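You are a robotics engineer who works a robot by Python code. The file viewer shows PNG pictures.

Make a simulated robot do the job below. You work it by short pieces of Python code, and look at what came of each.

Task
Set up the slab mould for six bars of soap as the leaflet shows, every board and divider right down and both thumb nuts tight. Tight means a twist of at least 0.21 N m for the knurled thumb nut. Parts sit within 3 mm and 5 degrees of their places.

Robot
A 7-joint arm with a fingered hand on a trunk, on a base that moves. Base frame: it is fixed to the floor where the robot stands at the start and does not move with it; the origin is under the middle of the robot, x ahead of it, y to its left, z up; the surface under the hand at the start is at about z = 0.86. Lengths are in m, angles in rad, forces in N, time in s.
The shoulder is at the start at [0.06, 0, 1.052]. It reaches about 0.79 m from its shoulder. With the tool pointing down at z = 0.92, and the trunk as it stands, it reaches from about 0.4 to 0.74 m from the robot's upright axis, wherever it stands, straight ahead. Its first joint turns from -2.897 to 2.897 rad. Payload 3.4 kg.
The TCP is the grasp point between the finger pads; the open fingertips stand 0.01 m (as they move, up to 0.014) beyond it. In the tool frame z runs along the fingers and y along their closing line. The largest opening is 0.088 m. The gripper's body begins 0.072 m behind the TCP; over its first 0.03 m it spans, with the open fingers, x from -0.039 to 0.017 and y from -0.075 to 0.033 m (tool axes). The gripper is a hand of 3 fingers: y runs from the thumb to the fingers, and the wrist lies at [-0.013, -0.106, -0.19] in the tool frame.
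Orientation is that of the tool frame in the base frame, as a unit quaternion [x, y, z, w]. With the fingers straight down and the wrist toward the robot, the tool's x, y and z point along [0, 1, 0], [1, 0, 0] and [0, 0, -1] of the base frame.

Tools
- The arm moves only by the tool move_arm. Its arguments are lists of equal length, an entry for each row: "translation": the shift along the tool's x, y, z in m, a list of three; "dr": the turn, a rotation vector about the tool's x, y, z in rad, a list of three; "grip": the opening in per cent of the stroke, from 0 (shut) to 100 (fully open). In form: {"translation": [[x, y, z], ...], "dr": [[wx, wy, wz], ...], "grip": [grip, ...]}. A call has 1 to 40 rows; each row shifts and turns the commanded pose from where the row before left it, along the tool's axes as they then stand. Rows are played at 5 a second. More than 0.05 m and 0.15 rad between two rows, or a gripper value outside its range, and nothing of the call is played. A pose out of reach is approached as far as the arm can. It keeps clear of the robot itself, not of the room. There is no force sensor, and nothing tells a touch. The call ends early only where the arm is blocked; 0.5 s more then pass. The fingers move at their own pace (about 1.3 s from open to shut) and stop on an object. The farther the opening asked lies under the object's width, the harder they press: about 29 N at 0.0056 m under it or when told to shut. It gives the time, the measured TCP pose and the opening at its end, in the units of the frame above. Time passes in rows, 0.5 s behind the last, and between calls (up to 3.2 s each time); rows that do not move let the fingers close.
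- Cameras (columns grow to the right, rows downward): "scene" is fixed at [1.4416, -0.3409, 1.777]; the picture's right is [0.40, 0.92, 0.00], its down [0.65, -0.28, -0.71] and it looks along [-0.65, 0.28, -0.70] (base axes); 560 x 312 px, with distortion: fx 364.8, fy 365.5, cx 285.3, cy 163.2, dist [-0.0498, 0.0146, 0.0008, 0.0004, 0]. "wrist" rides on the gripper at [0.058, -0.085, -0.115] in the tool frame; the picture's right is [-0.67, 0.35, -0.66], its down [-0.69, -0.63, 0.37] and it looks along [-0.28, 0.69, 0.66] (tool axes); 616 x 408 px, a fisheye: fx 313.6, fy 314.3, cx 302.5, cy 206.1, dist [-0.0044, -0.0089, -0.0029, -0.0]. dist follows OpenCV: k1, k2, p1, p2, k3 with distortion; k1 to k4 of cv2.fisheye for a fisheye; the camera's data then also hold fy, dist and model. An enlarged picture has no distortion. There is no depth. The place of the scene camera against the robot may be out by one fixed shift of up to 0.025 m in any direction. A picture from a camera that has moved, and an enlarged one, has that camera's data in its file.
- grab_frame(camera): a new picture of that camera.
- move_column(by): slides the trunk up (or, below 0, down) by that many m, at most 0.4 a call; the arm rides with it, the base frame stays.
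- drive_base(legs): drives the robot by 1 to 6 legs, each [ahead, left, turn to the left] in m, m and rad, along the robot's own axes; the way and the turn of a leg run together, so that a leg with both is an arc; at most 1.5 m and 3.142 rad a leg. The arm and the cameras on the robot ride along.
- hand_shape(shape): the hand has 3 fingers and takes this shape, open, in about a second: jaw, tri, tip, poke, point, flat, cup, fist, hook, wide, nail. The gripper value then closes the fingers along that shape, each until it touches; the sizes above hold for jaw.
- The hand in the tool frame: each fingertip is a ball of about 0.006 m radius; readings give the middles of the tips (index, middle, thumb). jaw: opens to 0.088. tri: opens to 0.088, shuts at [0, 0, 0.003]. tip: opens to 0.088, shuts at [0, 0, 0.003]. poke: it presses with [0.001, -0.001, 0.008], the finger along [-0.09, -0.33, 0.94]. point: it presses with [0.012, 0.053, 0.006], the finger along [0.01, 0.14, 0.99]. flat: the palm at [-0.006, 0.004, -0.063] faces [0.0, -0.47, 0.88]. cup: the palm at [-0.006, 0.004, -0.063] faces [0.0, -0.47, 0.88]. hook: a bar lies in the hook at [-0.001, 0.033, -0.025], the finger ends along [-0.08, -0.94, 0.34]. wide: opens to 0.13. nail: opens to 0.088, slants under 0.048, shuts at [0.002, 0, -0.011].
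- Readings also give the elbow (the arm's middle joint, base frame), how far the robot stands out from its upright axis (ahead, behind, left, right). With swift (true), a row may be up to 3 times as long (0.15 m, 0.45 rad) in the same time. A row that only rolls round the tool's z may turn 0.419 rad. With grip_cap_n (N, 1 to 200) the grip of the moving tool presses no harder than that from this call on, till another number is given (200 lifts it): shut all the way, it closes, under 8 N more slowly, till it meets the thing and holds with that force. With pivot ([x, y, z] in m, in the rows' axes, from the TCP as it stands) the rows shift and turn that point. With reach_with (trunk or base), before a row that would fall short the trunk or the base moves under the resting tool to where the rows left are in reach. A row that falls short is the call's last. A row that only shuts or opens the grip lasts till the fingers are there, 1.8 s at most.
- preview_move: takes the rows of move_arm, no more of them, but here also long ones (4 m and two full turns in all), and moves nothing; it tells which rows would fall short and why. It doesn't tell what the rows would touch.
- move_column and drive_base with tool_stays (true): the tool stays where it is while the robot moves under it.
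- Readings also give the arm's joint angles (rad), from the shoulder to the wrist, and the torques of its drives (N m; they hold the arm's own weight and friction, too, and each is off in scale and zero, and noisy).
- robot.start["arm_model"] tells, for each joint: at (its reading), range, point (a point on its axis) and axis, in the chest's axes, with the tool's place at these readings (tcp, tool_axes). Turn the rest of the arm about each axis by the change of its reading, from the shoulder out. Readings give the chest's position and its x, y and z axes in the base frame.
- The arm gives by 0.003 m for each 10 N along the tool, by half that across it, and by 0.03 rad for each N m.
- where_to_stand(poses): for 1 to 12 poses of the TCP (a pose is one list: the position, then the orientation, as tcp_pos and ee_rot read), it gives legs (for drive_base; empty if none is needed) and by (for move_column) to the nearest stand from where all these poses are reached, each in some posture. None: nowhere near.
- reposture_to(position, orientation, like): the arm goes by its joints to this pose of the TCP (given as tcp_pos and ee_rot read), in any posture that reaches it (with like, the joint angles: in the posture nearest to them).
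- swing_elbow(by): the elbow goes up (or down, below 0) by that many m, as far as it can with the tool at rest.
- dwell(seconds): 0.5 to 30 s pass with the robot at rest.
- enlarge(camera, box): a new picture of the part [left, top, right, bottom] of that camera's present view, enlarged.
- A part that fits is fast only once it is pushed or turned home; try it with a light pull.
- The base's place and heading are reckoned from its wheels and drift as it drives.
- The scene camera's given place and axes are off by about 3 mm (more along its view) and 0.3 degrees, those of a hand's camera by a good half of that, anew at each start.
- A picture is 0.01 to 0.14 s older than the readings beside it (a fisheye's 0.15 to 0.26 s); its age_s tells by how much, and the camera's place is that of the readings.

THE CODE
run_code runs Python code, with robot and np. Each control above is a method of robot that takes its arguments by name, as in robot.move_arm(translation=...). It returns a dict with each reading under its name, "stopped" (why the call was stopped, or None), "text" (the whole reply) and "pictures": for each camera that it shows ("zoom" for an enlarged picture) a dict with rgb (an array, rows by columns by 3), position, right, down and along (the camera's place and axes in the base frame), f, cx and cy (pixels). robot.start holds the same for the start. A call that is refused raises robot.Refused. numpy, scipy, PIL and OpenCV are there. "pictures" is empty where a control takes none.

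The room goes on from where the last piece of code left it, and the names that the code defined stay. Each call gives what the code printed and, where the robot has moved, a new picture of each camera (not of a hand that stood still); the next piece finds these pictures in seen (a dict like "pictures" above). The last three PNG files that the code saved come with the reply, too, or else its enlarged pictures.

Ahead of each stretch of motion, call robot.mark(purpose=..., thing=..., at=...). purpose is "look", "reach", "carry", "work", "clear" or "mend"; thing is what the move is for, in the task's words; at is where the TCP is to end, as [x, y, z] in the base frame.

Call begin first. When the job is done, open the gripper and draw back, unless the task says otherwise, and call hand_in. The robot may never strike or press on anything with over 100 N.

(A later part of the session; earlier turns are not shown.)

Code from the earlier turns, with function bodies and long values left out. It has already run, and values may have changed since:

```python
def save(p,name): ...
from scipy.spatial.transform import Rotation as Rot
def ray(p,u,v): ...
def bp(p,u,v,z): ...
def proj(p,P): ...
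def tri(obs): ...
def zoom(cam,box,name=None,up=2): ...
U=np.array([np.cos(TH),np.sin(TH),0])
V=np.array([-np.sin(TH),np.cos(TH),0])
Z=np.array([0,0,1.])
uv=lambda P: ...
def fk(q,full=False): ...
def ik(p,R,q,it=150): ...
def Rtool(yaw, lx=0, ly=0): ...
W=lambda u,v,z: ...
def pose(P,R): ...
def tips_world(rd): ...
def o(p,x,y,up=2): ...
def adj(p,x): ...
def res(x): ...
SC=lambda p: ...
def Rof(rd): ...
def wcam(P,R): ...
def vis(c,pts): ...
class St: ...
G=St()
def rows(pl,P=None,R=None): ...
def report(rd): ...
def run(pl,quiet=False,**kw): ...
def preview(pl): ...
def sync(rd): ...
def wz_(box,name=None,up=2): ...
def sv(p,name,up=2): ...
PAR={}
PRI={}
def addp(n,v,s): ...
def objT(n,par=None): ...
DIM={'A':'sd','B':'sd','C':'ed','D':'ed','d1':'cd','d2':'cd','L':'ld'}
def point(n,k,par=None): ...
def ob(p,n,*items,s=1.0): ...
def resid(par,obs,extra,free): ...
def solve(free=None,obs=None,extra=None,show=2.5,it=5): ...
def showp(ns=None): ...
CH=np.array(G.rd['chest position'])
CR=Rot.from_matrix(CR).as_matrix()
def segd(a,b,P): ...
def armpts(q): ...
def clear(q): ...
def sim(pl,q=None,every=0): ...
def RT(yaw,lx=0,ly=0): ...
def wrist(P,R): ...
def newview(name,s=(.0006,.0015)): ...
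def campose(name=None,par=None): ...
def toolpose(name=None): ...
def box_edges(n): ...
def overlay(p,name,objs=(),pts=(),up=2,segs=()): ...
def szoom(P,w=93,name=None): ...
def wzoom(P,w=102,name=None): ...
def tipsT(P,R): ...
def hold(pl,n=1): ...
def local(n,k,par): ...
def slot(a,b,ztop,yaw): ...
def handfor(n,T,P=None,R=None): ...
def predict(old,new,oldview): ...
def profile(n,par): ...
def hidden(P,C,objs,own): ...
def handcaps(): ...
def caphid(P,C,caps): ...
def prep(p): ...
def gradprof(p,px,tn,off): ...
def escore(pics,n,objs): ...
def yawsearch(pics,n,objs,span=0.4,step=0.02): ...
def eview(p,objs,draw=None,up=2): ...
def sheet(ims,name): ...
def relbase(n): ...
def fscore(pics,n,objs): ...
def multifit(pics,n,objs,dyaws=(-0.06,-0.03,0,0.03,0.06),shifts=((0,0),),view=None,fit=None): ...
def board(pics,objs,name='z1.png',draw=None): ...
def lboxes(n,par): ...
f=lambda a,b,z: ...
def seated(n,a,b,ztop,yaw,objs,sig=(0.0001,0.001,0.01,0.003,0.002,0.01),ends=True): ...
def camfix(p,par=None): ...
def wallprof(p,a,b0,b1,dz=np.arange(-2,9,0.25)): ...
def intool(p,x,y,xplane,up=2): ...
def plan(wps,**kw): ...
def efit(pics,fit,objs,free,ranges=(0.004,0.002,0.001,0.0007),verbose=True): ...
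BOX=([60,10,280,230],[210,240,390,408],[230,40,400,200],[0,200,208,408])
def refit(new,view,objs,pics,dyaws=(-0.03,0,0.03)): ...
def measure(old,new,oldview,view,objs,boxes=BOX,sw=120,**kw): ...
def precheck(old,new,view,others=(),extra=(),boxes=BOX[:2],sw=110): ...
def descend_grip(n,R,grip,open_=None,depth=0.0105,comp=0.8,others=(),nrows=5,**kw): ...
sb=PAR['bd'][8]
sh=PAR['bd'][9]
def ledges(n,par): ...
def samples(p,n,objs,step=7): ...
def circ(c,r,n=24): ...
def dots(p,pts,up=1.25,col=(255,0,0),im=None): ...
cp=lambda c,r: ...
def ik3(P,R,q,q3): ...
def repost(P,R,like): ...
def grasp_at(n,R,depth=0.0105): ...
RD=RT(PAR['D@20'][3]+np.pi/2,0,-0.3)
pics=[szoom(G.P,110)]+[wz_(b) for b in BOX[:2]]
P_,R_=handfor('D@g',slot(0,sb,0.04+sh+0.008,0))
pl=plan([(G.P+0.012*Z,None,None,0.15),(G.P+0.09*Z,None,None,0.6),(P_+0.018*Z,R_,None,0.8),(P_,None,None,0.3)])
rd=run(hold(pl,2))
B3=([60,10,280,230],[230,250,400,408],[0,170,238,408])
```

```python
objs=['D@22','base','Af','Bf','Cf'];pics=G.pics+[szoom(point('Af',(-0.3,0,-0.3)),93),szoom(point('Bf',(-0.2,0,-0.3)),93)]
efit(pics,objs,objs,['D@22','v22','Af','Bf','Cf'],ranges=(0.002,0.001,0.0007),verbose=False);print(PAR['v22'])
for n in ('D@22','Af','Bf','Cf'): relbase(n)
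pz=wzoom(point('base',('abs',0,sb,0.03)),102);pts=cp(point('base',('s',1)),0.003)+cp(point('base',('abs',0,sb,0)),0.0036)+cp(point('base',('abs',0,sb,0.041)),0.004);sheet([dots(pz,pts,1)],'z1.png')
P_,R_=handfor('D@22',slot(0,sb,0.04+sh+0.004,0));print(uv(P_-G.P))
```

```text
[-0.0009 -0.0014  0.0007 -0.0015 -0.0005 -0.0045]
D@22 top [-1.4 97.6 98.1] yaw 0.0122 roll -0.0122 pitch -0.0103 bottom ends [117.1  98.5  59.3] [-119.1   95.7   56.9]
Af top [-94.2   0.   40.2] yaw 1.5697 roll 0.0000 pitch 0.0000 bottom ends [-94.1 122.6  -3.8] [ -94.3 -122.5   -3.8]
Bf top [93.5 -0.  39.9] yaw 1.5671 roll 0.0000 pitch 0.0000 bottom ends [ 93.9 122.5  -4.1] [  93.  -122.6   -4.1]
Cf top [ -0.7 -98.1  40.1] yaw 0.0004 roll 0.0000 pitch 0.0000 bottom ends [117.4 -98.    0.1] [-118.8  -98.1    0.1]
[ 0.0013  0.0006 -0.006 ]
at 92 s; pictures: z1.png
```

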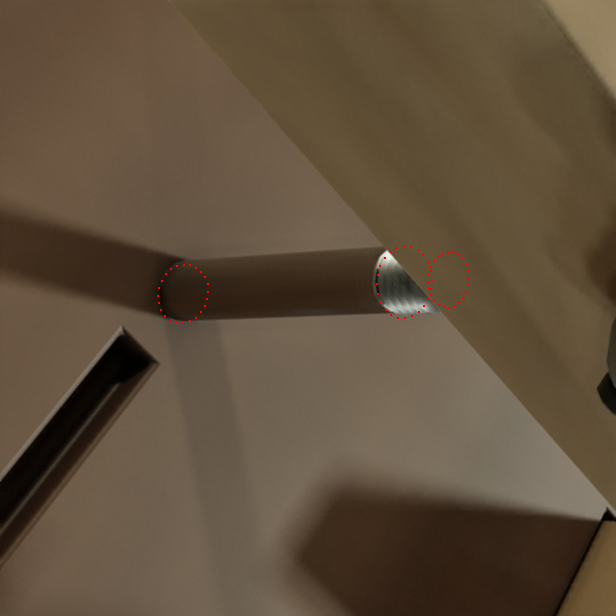

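```python
P_,R_=handfor('D@22',slot(-0.0002,sb,0.04+sh+0.004,0))
pl=hold(plan([(P_,R_,None,0.15)],nmin=3))
pl+=plan([(P_-0.010*Z,None,None,0.07)],P=P_,R=R_);sim(pl)
rd=run(hold(pl,1));print(rd['fingertips'])
```

```text
rows 11 q [ 0.2   1.04 -0.03  0.86  0.8   1.23 -2.14] err 0.0000 clear 0.110 cam 0.157 ext 0.549
t 95.0 stopped None uvz [ 0.818  -0.256   0.9624] err mm(uvz) [-0.7092  1.2718  5.3667] rot err [ 0.0032 -0.0056 -0.0039] gap 0.0148
  q [0.204, 1.038, -0.028, 0.852, 0.794, 1.239, -2.129] tau [-0.2, -8.61, -0.59, -2.28, -0.61, -0.46, 0.02] elbow [ 0.4775 -0.3092  1.2112] chest z 1.1076
[[0.0048, 0.0114, 0.0026], [-0.0099, 0.0125, 0.0032], [0.0003, -0.0131, 0.0025]]
at 95 s; pictures: scene, wrist
```

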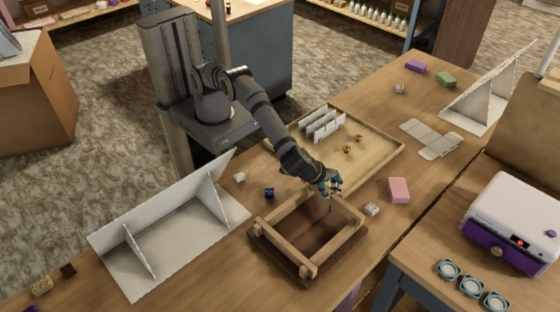

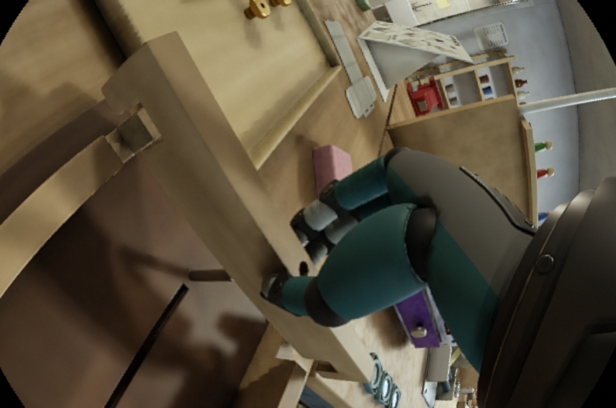

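```python
def board(pics,objs,name='z1.png',draw=None):
    sc=[eview(p,objs,draw,up=1.1) for p in pics if not p.get('view')][:1];wr=[eview(p,objs,draw,up=0.9) for p in pics if p.get('view')][:2];sheet(sc+wr,name)
measure('D@22','D@23','v22','v23',['base','Af','Bf','Cf'],boxes=B3)
```

```text
scores [4.19, 4.19, 4.19]
   sc/D@23 n127 0.45 | sc/base n54 0.66 | sc/Af n79 0.49 | sc/Bf n35 0.49 | v23/D@23 n144 0.57 | v23/base n13 0.71 | v23/Af n83 0.66 | v23/D@23 n128 0.53 | v23/Bf n64 0.66 | v23/D@23 n67 0.31 | v23/base n68 0.44 | v23/Af n41 0.59 | v23/Bf n49 0.83
   sc/D@23 n126 0.38 | sc/base n54 0.66 | sc/Af n79 0.49 | sc/Bf n35 0.49 | v23/D@23 n144 0.54 | v23/base n13 0.72 | v23/Af n82 0.64 | v23/D@23 n128 0.53 | v23/Bf n64 0.65 | v23/D@23 n67 0.32 | v23/base n67 0.46 | v23/Af n41 0.58 | v23/Bf n50 0.78
v23 [ 0.0001 -0.0006  0.0007 -0.0017 -0.0006  0.0005]
D@23 top [-0.8 99.  87.8] yaw -0.0130 roll 0.0004 pitch 0.0207 bottom ends [116.4  97.5  45.4] [-119.7  100.6   50.3]
tool-cmd [-0.0002  0.0002  0.0048] [ 0.0016 -0.0015 -0.0014]
at 95 s; pictures: z1.png
```

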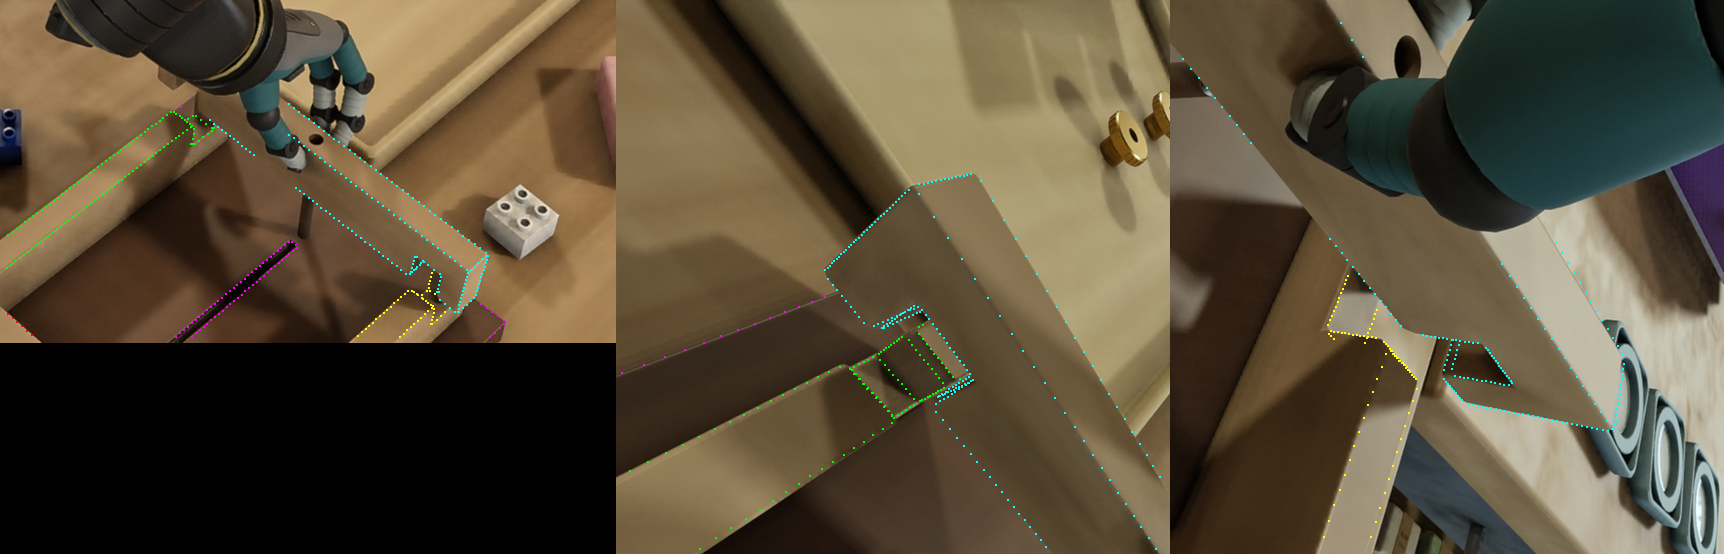

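```python
P_=G.P+0.0058*Z+0.0012*U-0.0003*V;R_=Rot.from_rotvec([0,0,0.008]).as_matrix()@G.R
robot.mark(purpose='mend',thing='second holed end board',at=[float(a) for a in P_])
rd=run(hold(plan([(G.P+0.004*Z,None,None,0.08),(P_,R_,None,0.08)]),2));print(rd['fingertips'])
```

```text
t 97.8 stopped None uvz [ 0.8187 -0.255   0.9617] err mm(uvz) [-1.2363  2.4922 -1.1333] rot err [ 0.0031  0.0001 -0.0035] gap 0.0136
  q [0.204, 1.044, -0.026, 0.838, 0.789, 1.25, -2.129] tau [-0.27, -13.92, 0.6, -5.43, 0.55, 0.12, 0.06] elbow [ 0.4778 -0.3148  1.2076] chest z 1.107
[[0.0048, 0.0114, 0.0026], [-0.0086, 0.0131, 0.0036], [-0.0004, -0.0137, 0.0029]]
at 98 s; pictures: scene, wrist
```

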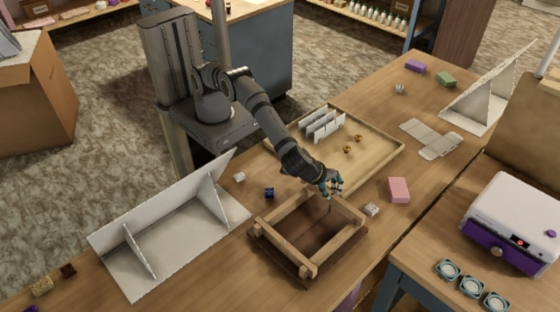

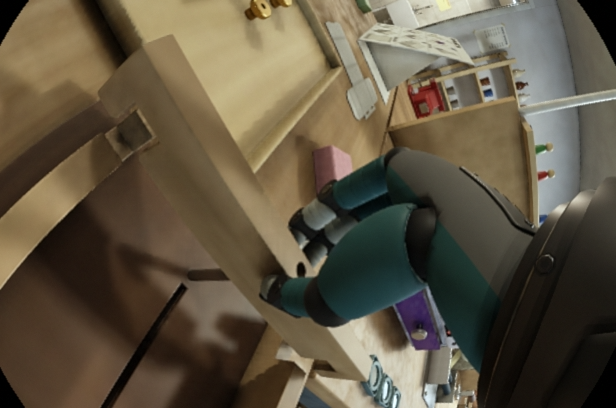

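```python
measure('D@23','D@24','v23','v24',['base','Af','Bf','Cf'],boxes=B3)
```

```text
scores [4.09, 4.09, 3.95]
   sc/D@24 n133 0.65 | sc/base n47 0.66 | sc/Af n77 0.50 | sc/Bf n33 0.65 | v24/D@24 n147 0.50 | v24/base n11 0.68 | v24/Af n75 0.80 | v24/D@24 n133 0.38 | v24/Bf n66 0.68 | v24/D@24 n71 0.33 | v24/base n71 0.42 | v24/Af n41 0.46 | v24/Bf n46 0.60
   sc/D@24 n133 0.67 | sc/base n47 0.66 | sc/Af n77 0.50 | sc/Bf n33 0.65 | v24/D@24 n145 0.50 | v24/base n11 0.70 | v24/Af n75 0.79 | v24/D@24 n134 0.37 | v24/Bf n66 0.62 | v24/D@24 n72 0.34 | v24/base n71 0.41 | v24/Af n41 0.46 | v24/Bf n46 0.61
v24 [-0.001  -0.001  -0.0005 -0.002   0.0005  0.0021]
D@24 top [ 0.7 99.5 85.8] yaw 0.0081 roll -0.0064 pitch 0.0254 bottom ends [117.7 100.2  42.8] [-118.4   98.3   48.8]
tool-cmd [-0.0003  0.0012 -0.0014] [ 0.0014 -0.0008 -0.0005]
at 98 s; pictures: z1.png
```

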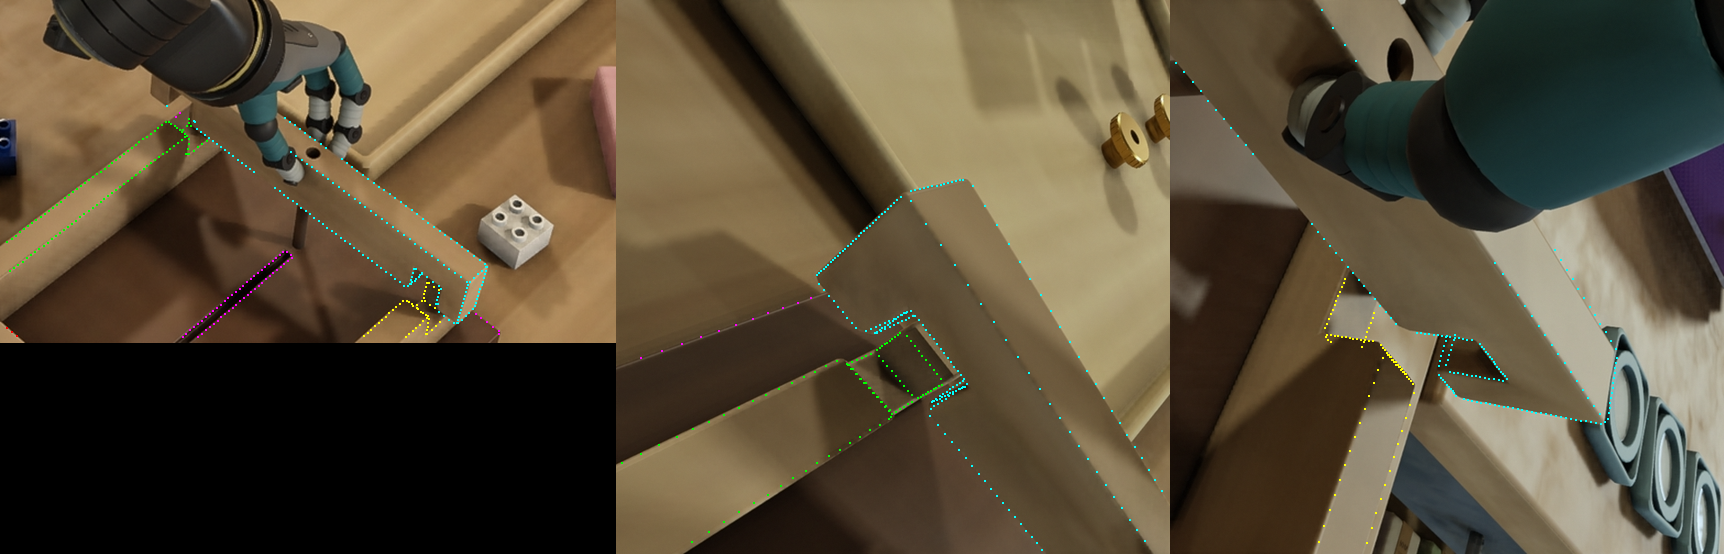

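```python
robot.mark(purpose='carry',thing='second holed end board',at=[float(a) for a in G.P-0.048*Z])
P_,R_=handfor('D@24',slot(-0.0002,sb,0.04+0.037,0));P_=P_-0.0015*Z
rd=run(plan([(P_+0.0075*Z,R_,None,0.06),(P_,None,None,0.08)]))
if uv(np.array(rd['tcp_pos'])-G.P)[2]<0.003:
    rd=run(hold(plan([(P_-0.0385*Z,None,None,0.1)]),2));print(rd['fingertips'])
```

```text
t 100.3 stopped None uvz [ 0.8195 -0.2571  0.9537] err mm(uvz) [0.2955 1.9014 1.2023] rot err [-0.005   0.0013 -0.0015] gap 0.0136
  q [0.213, 1.033, -0.016, 0.892, 0.801, 1.199, -2.173] tau [0.58, -13.87, 0.63, -5.3, 0.53, -0.03, 0.04] elbow [ 0.4787 -0.3146  1.2119] chest z 1.107
t 103.7 stopped None uvz [ 0.8183 -0.258   0.9154] err mm(uvz) [-0.9159  0.9726  1.4023] rot err [-0.0027  0.001  -0.0032] gap 0.0143
  q [0.201, 1.093, -0.042, 0.909, 0.85, 1.154, -2.241] tau [0.53, -11.67, -0.37, -4.05, -0.1, -0.02, 0.04] elbow [ 0.4813 -0.3135  1.1974] chest z 1.1068
[[0.0048, 0.0114, 0.0026], [-0.0102, 0.0129, 0.0029], [-0.0001, -0.0124, 0.0023]]
at 104 s; pictures: scene, wrist
```

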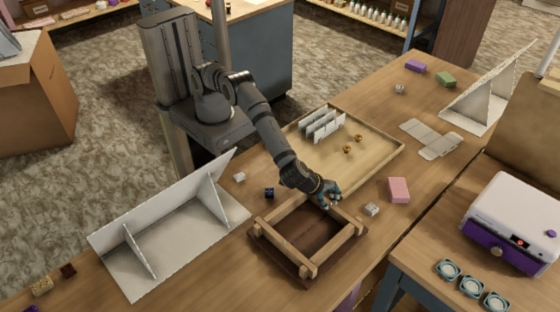

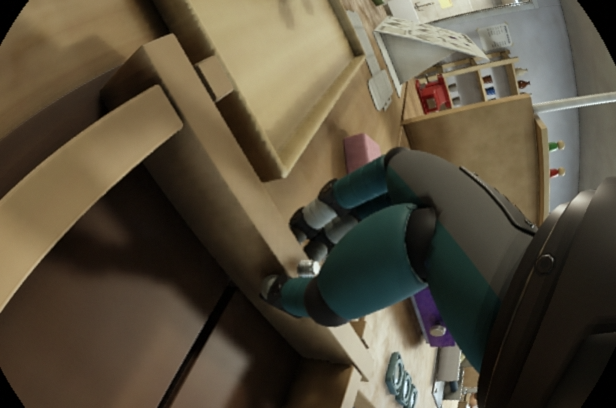

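```python
measure('D@24','D@25','v24','v25',['base','Af','Bf','Cf'],boxes=B3)
```

```text
scores [4.1, 4.1, 4.1]
   sc/D@25 n106 0.32 | sc/base n79 0.82 | sc/Af n50 0.16 | sc/Bf n59 0.81 | sc/Cf n21 0.64 | v25/D@25 n101 0.38 | v25/base n10 0.87 | v25/Af n79 0.28 | v25/D@25 n76 0.43 | v25/Bf n59 0.39 | v25/D@25 n60 0.18 | v25/base n68 0.24 | v25/Af n34 0.92 | v25/Bf n36 0.53
   sc/D@25 n106 0.32 | sc/base n79 0.82 | sc/Af n50 0.16 | sc/Bf n59 0.81 | sc/Cf n21 0.64 | v25/D@25 n101 0.37 | v25/base n10 0.87 | v25/Af n79 0.26 | v25/D@25 n76 0.42 | v25/Bf n60 0.37 | v25/D@25 n60 0.22 | v25/base n68 0.22 | v25/Af n34 0.91 | v25/Bf n37 0.54
v25 [-0.0012 -0.0009  0.0001 -0.0003  0.0011  0.0003]
D@25 top [ 0.2 97.5 40.4] yaw 0.0009 roll 0.0133 pitch 0.0021 bottom ends [118.2  98.1   0.2] [-118.    97.9    0.7]
tool-cmd [0.     0.0007 0.0013] [-0.0044  0.0012 -0.0016]
at 104 s; pictures: z1.png
```

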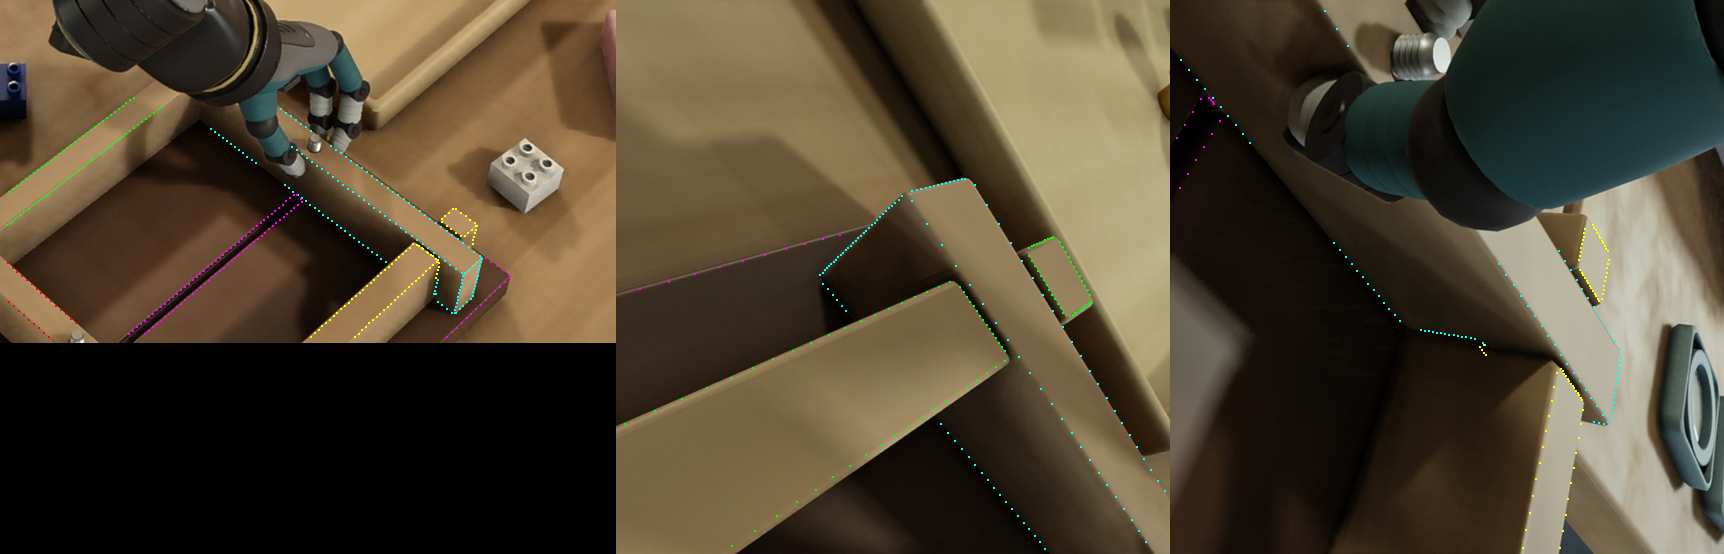

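```python
addp('Df',PAR['D@25'][:4],[0.0007,0.0007,0.0003,0.004]);DIM['Df']='ed'
FR=['base','Af','Bf','Cf','Df']
dv=['L','d2','d1']
for n in dv: PRI[n]=(PAR[n].copy(),np.array([0.002,0.002,0.0005,0.02]))
pp=[szoom(point('d2',(0,0,-0.4)),93)];efit(pp,dv,dv,dv+['sl'],ranges=(0.002,0.001,0.0007));showp(dv+['sl'])
RL=RT(PAR['L'][3]-np.pi/2,0,-0.22);PL=grasp_at('L',RL,0.009)
pl=plan([(G.P+0.025*Z,None,31,0.4),(G.P+0.06*Z,None,None,0.8),(PL+0.06*Z,RL,23),(PL+0.028*Z,None,None,0.5)],wmax=0.135);q=sim(pl)
Pm=point('base',('abs',0,0,0.046));sim(plan([(PL,None,None),(PL+0.09*Z,None,None),(Pm+0.07*Z,RT(0.0134,0,-0.22),None),(Pm,None,None)],P=PL+0.03*Z,R=RL),q,every=4)
sheet([eview(pp[0],dv,up=1.5)],'z1.png')
```

```text
sc/L n184 0.37 | sc/d2 n126 0.48 | sc/d1 n127 0.35
L [0.559  0.038  0.924  1.5825] +- [0.0004 0.0005 0.0005 0.0021]
d2 [0.5146 0.0378 0.9196 1.5832] +- [0.0004 0.0005 0.0005 0.0026]
d1 [0.4706 0.0371 0.9197 1.5818] +- [0.0004 0.0005 0.0005 0.0027]
sl [0.0305 0.0031 0.026 ] +- [0.0003 0.0003 0.0006]
rows 19 q [-1.98  1.17 -1.4   1.85  0.75  0.75  0.41] err 0.0001 clear 0.095 cam 0.158 ext 0.544
0 [-1.98  1.18 -1.39  1.85  0.76  0.75  0.41] 0.0 [0.353 0.557]
4 [-1.97  1.05 -1.53  1.87  0.68  0.8   0.3 ] 0.0 [0.353 0.53 ]
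8 [-1.6   0.81 -1.43  1.97  0.71  0.53 -0.12] 0.0 [0.321 0.391]
12 [-0.92  0.68 -1.09  1.76  0.79  0.45 -0.53] 0.0001 [0.207 0.266]
16 [-0.38  0.88 -0.82  1.4   0.95  0.5  -0.79] 0.0 [0.145 0.209]
rows 19 q [-0.33  0.92 -0.74  1.41  1.01  0.43 -0.85] err 0.0001 clear 0.139 cam 0.207 ext 0.482
at 104 s; pictures: z1.png
```

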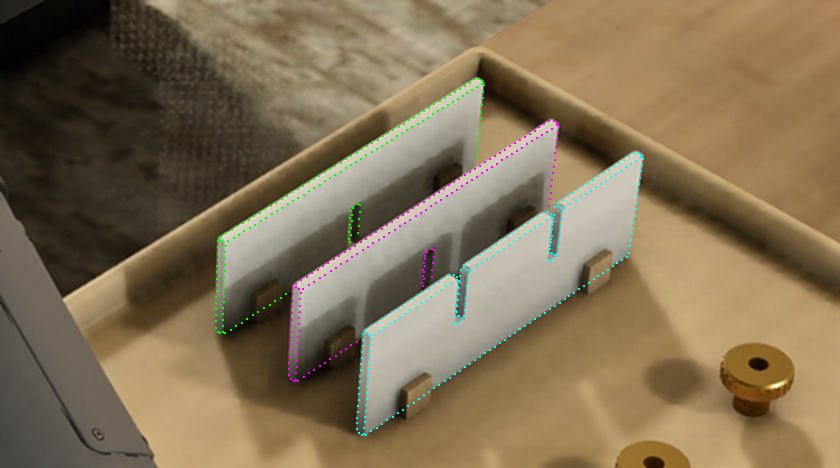

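```python
def jpath(Pup,Rup,P1,R1,qseed,q3):
    qn=np.array(G.rd['joint angles']);qup=qn
    for p,R,g in plan([(Pup,Rup,None)]): qup,_=ik(CR.T@(p-CH),CR.T@R,qup)
    q1=ik3(P1,R1,qseed,q3);ss=np.linspace(0,1,9);tr=np.array([uv(armpts(qup+s*(q1-qup))[5]) for s in ss])
    print('from',qup.round(2),'to',q1.round(2),'clear %.3f'%min(clear(qup+s*(q1-qup))[0] for s in ss),'err',np.linalg.norm(armpts(q1)[5]-P1).round(4));print(tr.round(3).tolist());return q1
Pup=G.P+0.08*Z-0.02*U+0.02*V;PL0=PL+0.075*Z
for q3 in (-0.3,-0.6):
    qL=jpath(Pup,G.R,PL0,RL,q,q3)
    sim(plan([(PL,None,None),(PL+0.09*Z,None,None),(Pm+0.07*Z,RT(0.0134,0,-0.22),None),(Pm,None,None)],P=PL0,R=RL),qL,every=4)
```

```text
from [ 0.16  0.85 -0.05  1.09  0.84  1.18 -2.17] to [-1.23  0.4  -0.3   1.82 -0.73  0.86  1.38] clear 0.135 err 0.0
[[0.799, -0.239, 0.994], [0.757, -0.189, 0.975], [0.715, -0.15, 0.967], [0.679, -0.117, 0.964], [0.648, -0.088, 0.965], [0.622, -0.06, 0.968], [0.601, -0.03, 0.973], [0.581, 0.003, 0.981], [0.559, 0.041, 0.992]]
0 [-1.24  0.41 -0.3   1.83 -0.73  0.84  1.4 ] 0.0 [0.353 0.56 ]
4 [-1.23  0.41 -0.3   1.84 -0.74  0.84  1.39] 0.0 [0.353 0.557]
8 [-1.01  0.26 -0.42  1.97 -0.76  0.64  1.13] 0.0 [0.353 0.442]
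12 [-0.59  0.34 -0.41  1.88 -0.52  0.4   0.61] 0.0 [0.251 0.314]
16 [-0.    0.57 -0.12  1.52 -0.19  0.41  0.01] 0.0 [0.165 0.216]
20 [ 0.1   0.78 -0.08  1.41 -0.15  0.29 -0.06] 0.0001 [0.124 0.221]
rows 21 q [ 0.1   0.78 -0.08  1.41 -0.15  0.29 -0.06] err 0.0001 clear 0.124 cam 0.206 ext 0.482
from [ 0.16  0.85 -0.05  1.09  0.84  1.18 -2.17] to [-1.48  0.44 -0.6   1.82 -0.56  0.8   1.27] clear 0.135 err 0.0
[[0.799, -0.239, 0.994], [0.758, -0.187, 0.972], [0.718, -0.147, 0.962], [0.683, -0.113, 0.959], [0.652, -0.083, 0.961], [0.626, -0.054, 0.966], [0.604, -0.025, 0.972], [0.583, 0.007, 0.982], [0.559, 0.041, 0.992]]
0 [-1.48  0.46 -0.6   1.83 -0.56  0.78  1.29] 0.0 [0.353 0.56 ]
4 [-1.48  0.46 -0.6   1.84 -0.57  0.78  1.28] 0.0 [0.353 0.557]
8 [-1.27  0.31 -0.71  1.97 -0.62  0.6   1.04] 0.0001 [0.353 0.442]
12 [-0.75  0.37 -0.59  1.88 -0.36  0.38  0.49] 0.0001 [0.251 0.314]
16 [-0.09  0.58 -0.24  1.52 -0.04  0.4  -0.09] 0.0 [0.166 0.216]
20 [ 0.04  0.78 -0.17  1.41  0.01  0.29 -0.18] 0.0001 [0.126 0.221]
rows 21 q [ 0.04  0.78 -0.17  1.41  0.01  0.29 -0.18] err 0.0001 clear 0.126 cam 0.206 ext 0.482
at 104 s; pictures: none, as the robot has not moved
```

```python
qL=ik3(PL0,RL,q,-0.3)
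robot.mark(purpose='clear',thing='second holed end board',at=[float(a) for a in Pup])
run([[G.P,G.R,31]],quiet=True)
rd=run(plan([(G.P+0.025*Z,None,31,0.4),(Pup,None,23,0.9)]))
robot.mark(purpose='reach',thing='two-slot divider',at=[float(a) for a in PL])
rd=repost(PL0,RL,qL)
if not rd['stopped'] and np.linalg.norm(np.array(rd['tcp_pos'])-PL0)<0.01:
    rd=run(hold(plan([(PL+0.028*Z,None,None,0.6)])))
```

```text
t 106.5 stopped None uvz [ 0.8006 -0.2391  0.9935] err mm(uvz) [ 1.3526 -0.1549 -0.4977] rot err [-0.0072  0.0017  0.0001] gap 0.0194
  q [0.169, 0.855, -0.037, 1.072, 0.819, 1.182, -2.159] tau [-0.3, -12.61, 0.3, -4.7, 0.37, 0.1, 0.03] elbow [ 0.4553 -0.2983  1.253 ] chest z 1.1068
t 110.9 stopped None uvz [0.5586 0.0406 0.9931] err mm(uvz) [-0.3608 -0.1763  0.6633] rot err [-0.0035  0.0009  0.0013] gap 0.0195
  q [-1.234, 0.393, -0.304, 1.824, -0.726, 0.86, 1.372] tau [0.26, -7.86, -0.71, -4.47, -0.34, 0.12, 0.04] elbow [ 0.2914 -0.1497  1.3331] chest z 1.1066
t 112.4 stopped None uvz [0.558  0.0406 0.9458] err mm(uvz) [-0.8993 -0.1847  0.3633] rot err [-0.0035  0.0009  0.0013] gap 0.0195
  q [-1.241, 0.499, -0.314, 1.854, -0.768, 0.756, 1.48] tau [-0.55, -8.99, -1.29, -3.89, -0.44, 0.03, 0.04] elbow [ 0.2948 -0.1239  1.3201] chest z 1.1066
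at 112 s; pictures: scene, wrist
```

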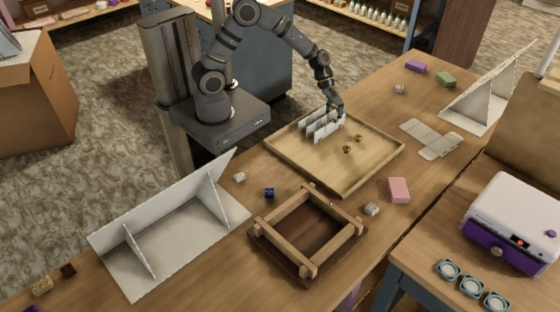

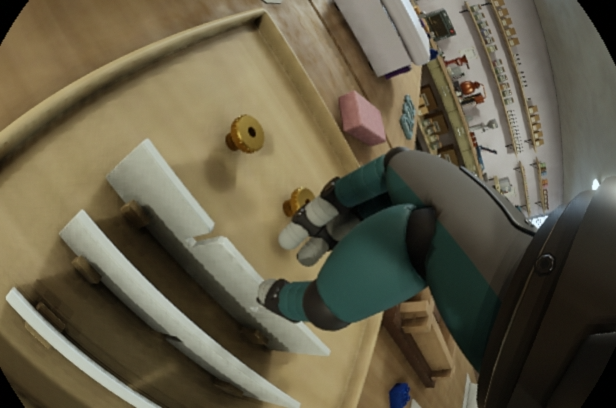

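```python
PRI['ld']=(PAR['ld'].copy(),np.array([0.0005,0.0003,0.001]));PRI['sl']=(PAR['sl'].copy(),np.array([0.0005,0.0005,0.001]))
precheck('L','L@26','v26',others=['d2','d1'],extra=['ld','sl','d2','d1'],boxes=([60,50,280,270],[210,240,390,408],[0,170,238,408]))
```

```text
sc/L@26 n107 0.34 | sc/d2 n89 0.51 | sc/d1 n90 0.49 | v26/L@26 n179 0.20 | v26/d2 n97 0.55 | v26/L@26 n146 0.20 | v26/d2 n101 0.16 | v26/L@26 n100 0.35 | v26/d2 n153 0.48 | v26/d1 n142 1.01
L@26 [0.5585 0.0387 0.9238 1.5834] moved [-0.0005  0.0008 -0.0002  0.001 ] score 4.059549260571149
ld [0.0883 0.002  0.056 ] +- [0.0002 0.0001 0.0003]
sl [0.0305 0.003  0.026 ] +- [0.0002 0.0001 0.0006]
d2 [0.5145 0.0376 0.9197 1.584 ] +- [0.0002 0.0003 0.0003 0.0019]
d1 [0.4706 0.0368 0.9198 1.5866] +- [0.0003 0.0004 0.0003 0.0023]
v26 [ 0.0006 -0.0004  0.0009 -0.0007  0.0004 -0.0024] +- [0.0004 0.0004 0.0004 0.0017 0.0016 0.0018]
tool-cmd [ 0.0018 -0.0002 -0.0003] [-0.005  -0.0019 -0.0001]
at 112 s; pictures: z1.png
```

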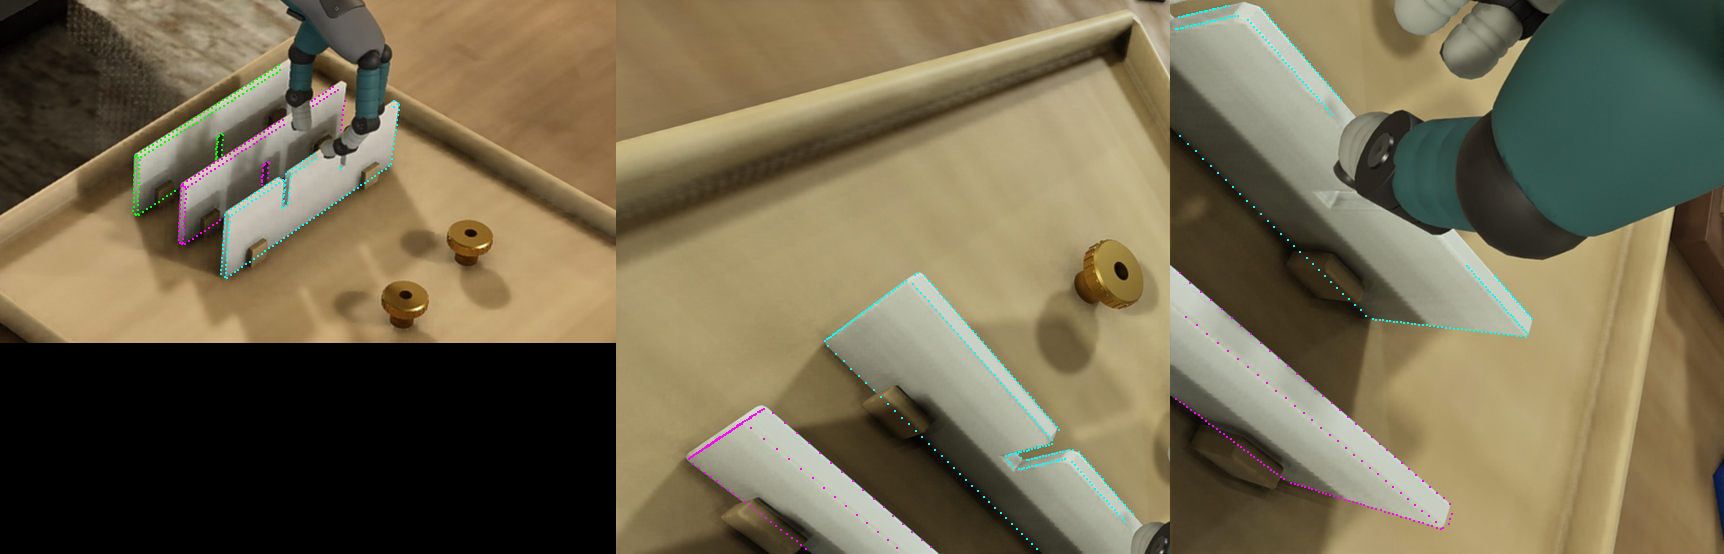

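```python
PAR['cd'][1]=0.002;PAR['cd'][2]=0.052
def grasp_at(n,R,depth=0.0105): return point(n,('abs',0,0,-depth))-R@np.array([-0.0016,0,0.003])
RL=RT(PAR['L@26'][3]-np.pi/2,0,-0.22)
descend_grip('L@26',RL,1.5,depth=0.0095,comp=0.6,others=['d2','d1'])
```

```text
t 113.8 stopped None uvz [0.5573 0.0404 0.9175] err mm(uvz) [-0.0332 -0.6633  0.4014] rot err [-0.0035  0.0009  0.0002] gap 0.0195
  q [-1.253, 0.567, -0.323, 1.861, -0.792, 0.702, 1.546] tau [-0.05, -8.94, -1.14, -4.08, -0.37, 0.02, 0.08] elbow [ 0.2985 -0.1111  1.31  ] chest z 1.1066
   sc/L@26x n111 0.36
moved [ 0.0001 -0.0002  0.     -0.0003] 4.482157309837534
t 115.8 stopped None uvz [0.5575 0.0408 0.9172] err mm(uvz) [ 0.1096 -0.2896  0.1014] rot err [-0.0035  0.0009  0.0002] gap 0.0019
  q [-1.253, 0.569, -0.323, 1.861, -0.792, 0.7, 1.548] tau [-0.26, -9.43, -1.22, -3.83, -0.33, 0.13, 0.05] elbow [ 0.2985 -0.1111  1.31  ] chest z 1.1066
[[0.0038, 0.0046, 0.0033], [-0.0086, 0.0049, 0.0032], [0.0004, -0.0068, 0.0022]]
at 116 s; pictures: scene, wrist, z1.png
```

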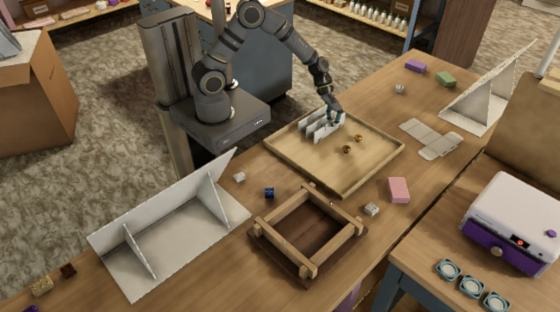

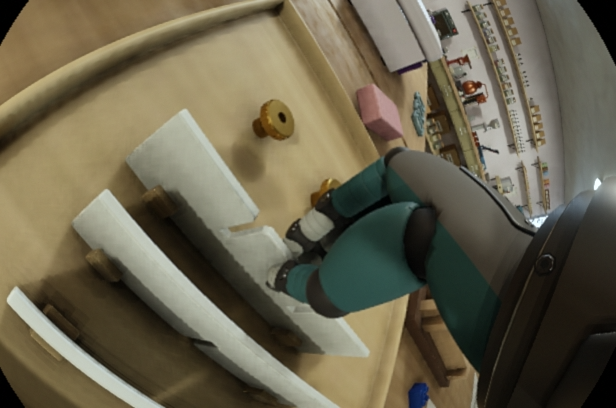

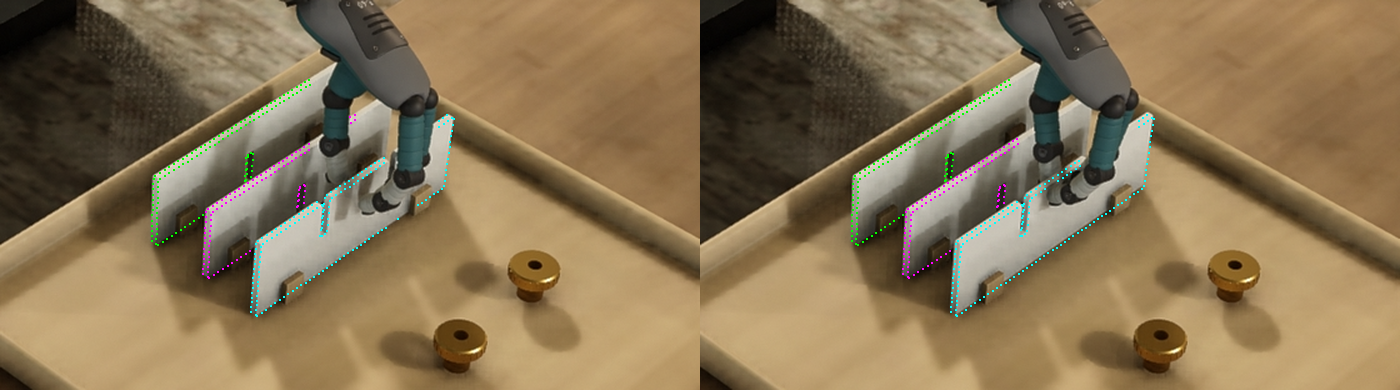

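```python
def ingrip(old,new,view,others=(),boxes=([60,50,280,270],[230,240,400,408])):
    newview(view,s=(0.0012,0.003));addp(new,np.r_[PAR[old][:4],0,0],[.003,.003,.0005,.1,.1,.02]);objs=[new]+list(others)
    pics=[szoom(G.P,110)]+[wz_(b) for b in boxes];efit(pics,objs,objs,[new,view],ranges=(0.003,0.002,0.001,0.0007));showp([new,view]);sheet([eview(pics[2],objs,up=0.5)],'z1.png')
ingrip('L@26','L@g','v27',['d2','d1'])
Hl=PAR['ld'][2]
P_,R_=handfor('L@g',slot(0,0,Hl+0.047,np.pi/2))
pl=plan([(G.P+0.022*Z,None,None,0.17),(G.P+0.085*Z,None,None,0.6),(P_+0.025*Z,R_,None,0.8),(P_,None,None,0.3)]);sim(pl)
robot.mark(purpose='carry',thing='two-slot divider',at=[float(a) for a in P_-0.051*Z])
rd=run(hold(pl,2));print(rd['fingertips'],clear(np.array(rd['joint angles'])))
```

```text
sc/L@g n112 0.86 | sc/d2 n69 0.68 | sc/d1 n85 0.68 | v27/L@g n189 0.26 | v27/d2 n107 0.26 | v27/L@g n96 0.15 | v27/d2 n119 0.36
L@g [ 0.5579  0.0381  0.924   1.5844 -0.0019 -0.0082] +- [0.0001 0.0001 0.0002 0.0014 0.0028 0.0021]
v27 [-0.0002 -0.0007 -0.0019  0.001  -0.0019 -0.0008] +- [0.0002 0.0002 0.0003 0.0017 0.0018 0.001 ]
rows 26 q [ 0.09  0.69 -0.08  1.39 -0.15  0.4  -0.07] err 0.0001 clear 0.143 cam 0.206 ext 0.485
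t 122.3 stopped None uvz [ 0.8215 -0.3523  0.9789] err mm(uvz) [-1.6209  0.9171 -0.9496] rot err [ 0.0014 -0.0033  0.0008] gap 0.0017
  q [0.098, 0.682, -0.072, 1.396, -0.169, 0.398, -0.061] tau [-0.5, -12.11, -0.44, -4.71, -0.16, -0.51, 0.07] elbow [ 0.4278 -0.2835  1.2896] chest z 1.107
[[0.0038, 0.0046, 0.0033], [-0.009, 0.0057, 0.0015], [0.001, -0.0076, 0.0014]] (np.float64(0.1412206272210029), np.float64(0.20668364137550882))
at 122 s; pictures: scene, wrist, z1.png
```

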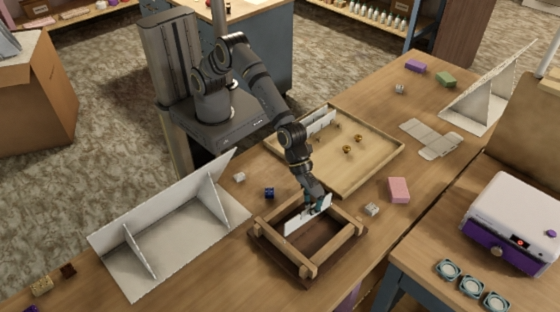

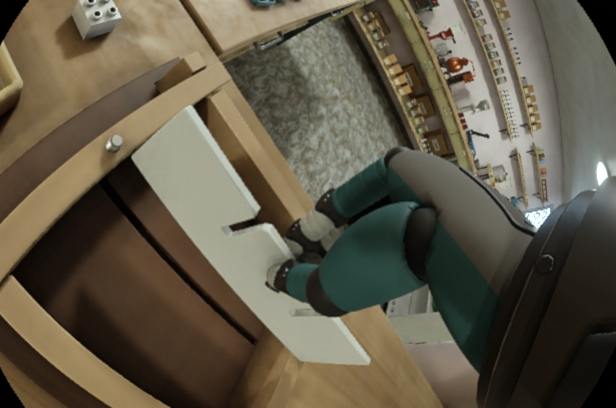

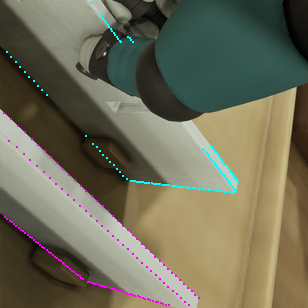

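```python
B4=([80,40,300,260],[220,240,390,408],[0,150,258,408])
measure('L@g','L@28','v27','v28',FR,boxes=B4,dyaws=(-0.1,-0.05,0,0.05,0.1))
```

```text
scores [4.56, 4.56, 4.03, 3.58, 3.33]
   sc/L@28 n138 1.01 | sc/base n107 0.82 | sc/Af n99 0.65 | sc/Bf n74 0.64 | sc/Cf n90 0.58 | sc/Df n89 0.98 | v28/L@28 n198 0.22 | v28/base n85 0.27 | v28/Bf n115 0.90 | v28/Df n107 1.02 | v28/L@28 n123 0.13 | v28/base n45 0.66 | v28/Cf n53 1.75 | v28/L@28 n109 0.32 | v28/base n100 0.36 | v28/Af n124 0.75 | v28/Bf n22 0.67 | v28/Cf n54 0.90 | v28/Df n75 1.16
   sc/L@28 n139 0.99 | sc/base n107 0.82 | sc/Af n99 0.65 | sc/Bf n74 0.64 | sc/Cf n90 0.58 | sc/Df n89 0.98 | v28/L@28 n199 0.21 | v28/base n86 0.28 | v28/Bf n115 0.93 | v28/Df n107 0.86 | v28/L@28 n123 0.13 | v28/base n45 0.72 | v28/Cf n53 1.83 | v28/L@28 n110 0.31 | v28/base n101 0.32 | v28/Af n126 0.69 | v28/Bf n21 0.65 | v28/Cf n54 0.90 | v28/Df n75 1.16
v28 [-0.     -0.0011  0.0004 -0.0023 -0.0003  0.0018]
L@28 top [ -1.6   0.  104.4] yaw 1.5044 roll 0.0101 pitch 0.0274 bottom ends [ 3.6 86.6 46.1] [ -8.2 -89.5  50.9]
tool-cmd [ 0.0002 -0.0011 -0.0007] [-0.0033 -0.0056  0.0021]
at 122 s; pictures: z1.png
```

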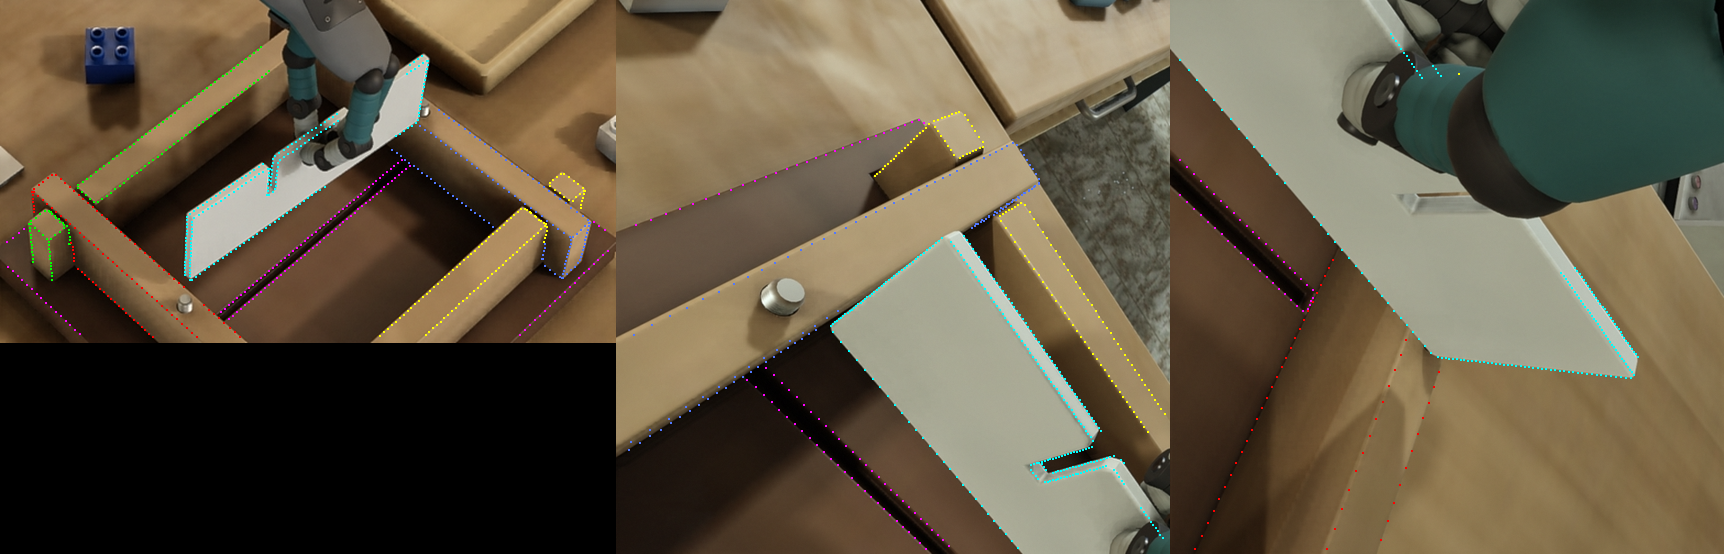

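```python
P_,R_=handfor('L@28',slot(0,0,Hl+0.044,np.pi/2))
pl=hold(plan([(P_,R_,None,0.2)],nmin=3))
pl+=plan([(P_-0.009*Z,None,None,0.08)],P=P_,R=R_);sim(pl)
rd=run(hold(pl,2));print(rd['fingertips'])
```

```text
rows 13 q [ 0.2   0.71  0.04  1.4  -0.13  0.36 -0.19] err 0.0000 clear 0.126 cam 0.199 ext 0.484
t 125.3 stopped None uvz [ 0.8242 -0.3522  0.9657] err mm(uvz) [-0.4142  0.7669 -0.7876] rot err [ 0.0006  0.0015 -0.0003] gap 0.0007
  q [0.202, 0.703, 0.042, 1.401, -0.127, 0.36, -0.19] tau [-0.2, -11.85, 0.25, -5.03, -0.03, -0.47, 0.03] elbow [ 0.4337 -0.3027  1.283 ] chest z 1.107
[[0.0055, 0.0037, 0.0037], [-0.0086, 0.0047, 0.0027], [-0.0004, -0.0072, 0.0018]]
at 125 s; pictures: scene, wrist
```

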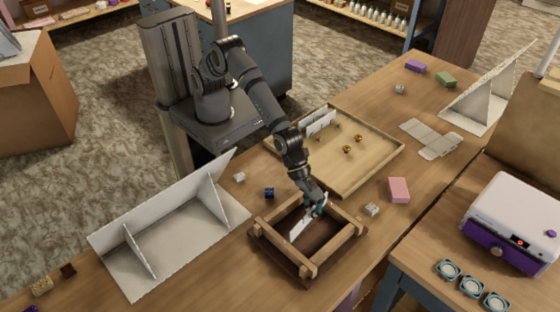

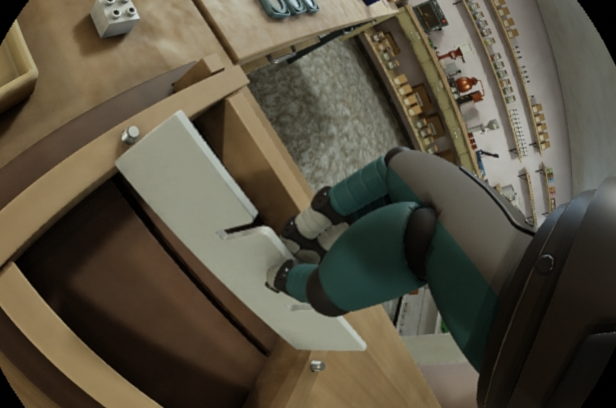

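```python
measure('L@28','L@29','v28','v29',FR,boxes=B4,dyaws=(-0.05,0,0.05))
```

```text
scores [4.63, 3.86, 2.85]
   sc/L@29 n116 1.65 | sc/base n111 0.82 | sc/Af n98 0.81 | sc/Bf n80 0.81 | sc/Cf n100 0.65 | sc/Df n95 1.14 | v29/L@29 n243 0.26 | v29/base n86 0.20 | v29/Bf n86 0.95 | v29/Df n98 1.01 | v29/L@29 n111 0.16 | v29/base n55 0.13 | v29/Cf n46 1.82 | v29/L@29 n122 0.30 | v29/base n100 0.50 | v29/Af n97 0.62 | v29/Bf n19 0.86 | v29/Cf n59 0.76 | v29/Df n63 0.50
   sc/L@29 n116 1.63 | sc/base n111 0.82 | sc/Af n98 0.81 | sc/Bf n80 0.81 | sc/Cf n100 0.65 | sc/Df n95 1.14 | v29/L@29 n243 0.27 | v29/base n86 0.20 | v29/Bf n86 0.95 | v29/Df n98 1.03 | v29/L@29 n111 0.14 | v29/base n55 0.13 | v29/Cf n46 1.82 | v29/L@29 n122 0.30 | v29/base n100 0.50 | v29/Af n97 0.62 | v29/Bf n19 0.86 | v29/Cf n59 0.75 | v29/Df n63 0.54
v29 [ 0.0002 -0.0026 -0.0005  0.0022  0.0028  0.0016]
L@29 top [ 0.   0.3 91. ] yaw 1.6899 roll 0.0517 pitch -0.0644 bottom ends [-13.7  91.1  40.9] [  7.2 -83.9  29.5]
tool-cmd [-0.0002 -0.0011 -0.0001] [0.0044 0.0022 0.0033]
at 125 s; pictures: z1.png
```

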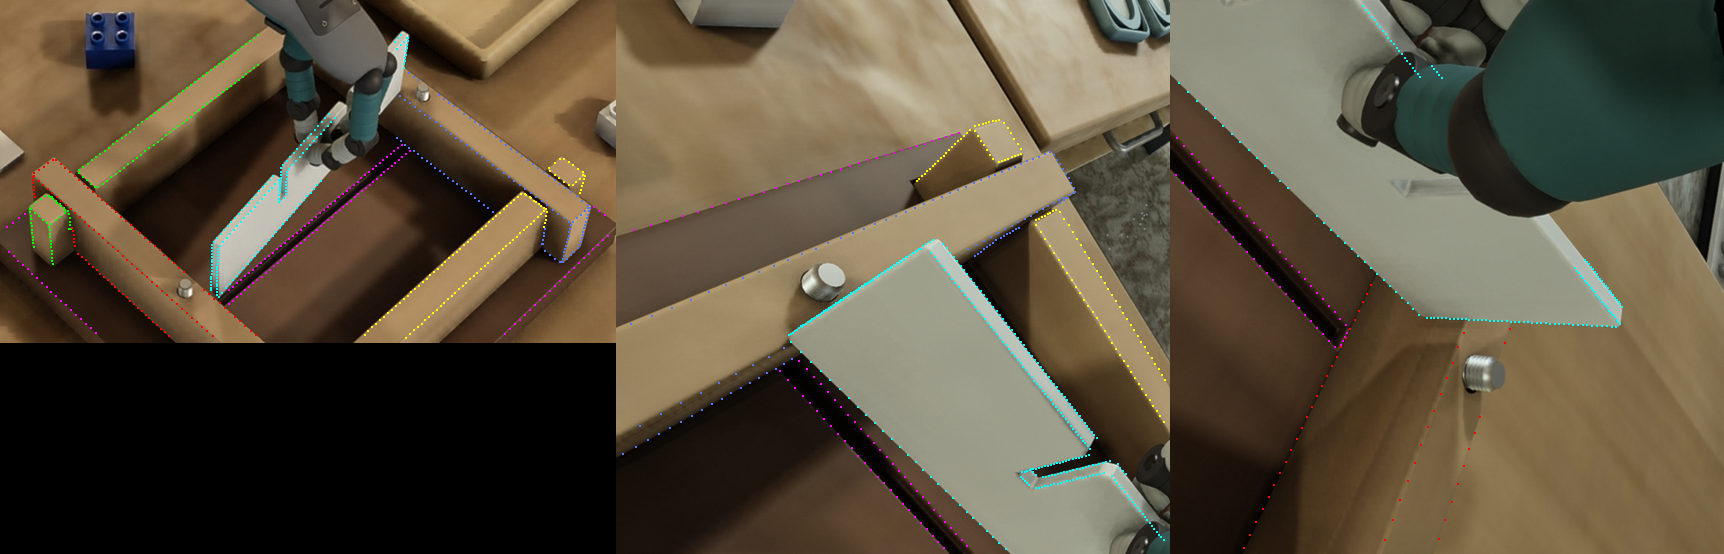

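```python
P_,R_=handfor('L@29',slot(0,0,Hl+0.0445,np.pi/2));print(uv(P_-G.P))
robot.mark(purpose='mend',thing='two-slot divider',at=[float(a) for a in P_])
pl=plan([(G.P+0.007*Z,None,None,0.15),(P_,R_,None,0.25)]);sim(pl)
rd=run(hold(pl,3),grip_cap_n=9);print(rd['fingertips'])
```

```text
[ 0.0008 -0.001   0.0094]
rows 9 q [-0.04  0.68 -0.23  1.45 -0.21  0.3   0.08] err 0.0001 clear 0.126 cam 0.201 ext 0.482
t 127.8 stopped None uvz [ 0.8222 -0.3548  0.977 ] err mm(uvz) [-3.1304 -0.7904  1.1095] rot err [-0.0007 -0.0011  0.0014] gap 0.0016
  q [-0.033, 0.675, -0.222, 1.463, -0.206, 0.291, 0.075] tau [-0.12, -11.14, -0.77, -4.99, -0.13, -0.48, 0.01] elbow [ 0.4281 -0.2641  1.2896] chest z 1.107
[[0.0055, 0.005, 0.0034], [-0.0101, 0.005, 0.0029], [0.0007, -0.0079, 0.0022]]
at 128 s; pictures: scene, wrist
```

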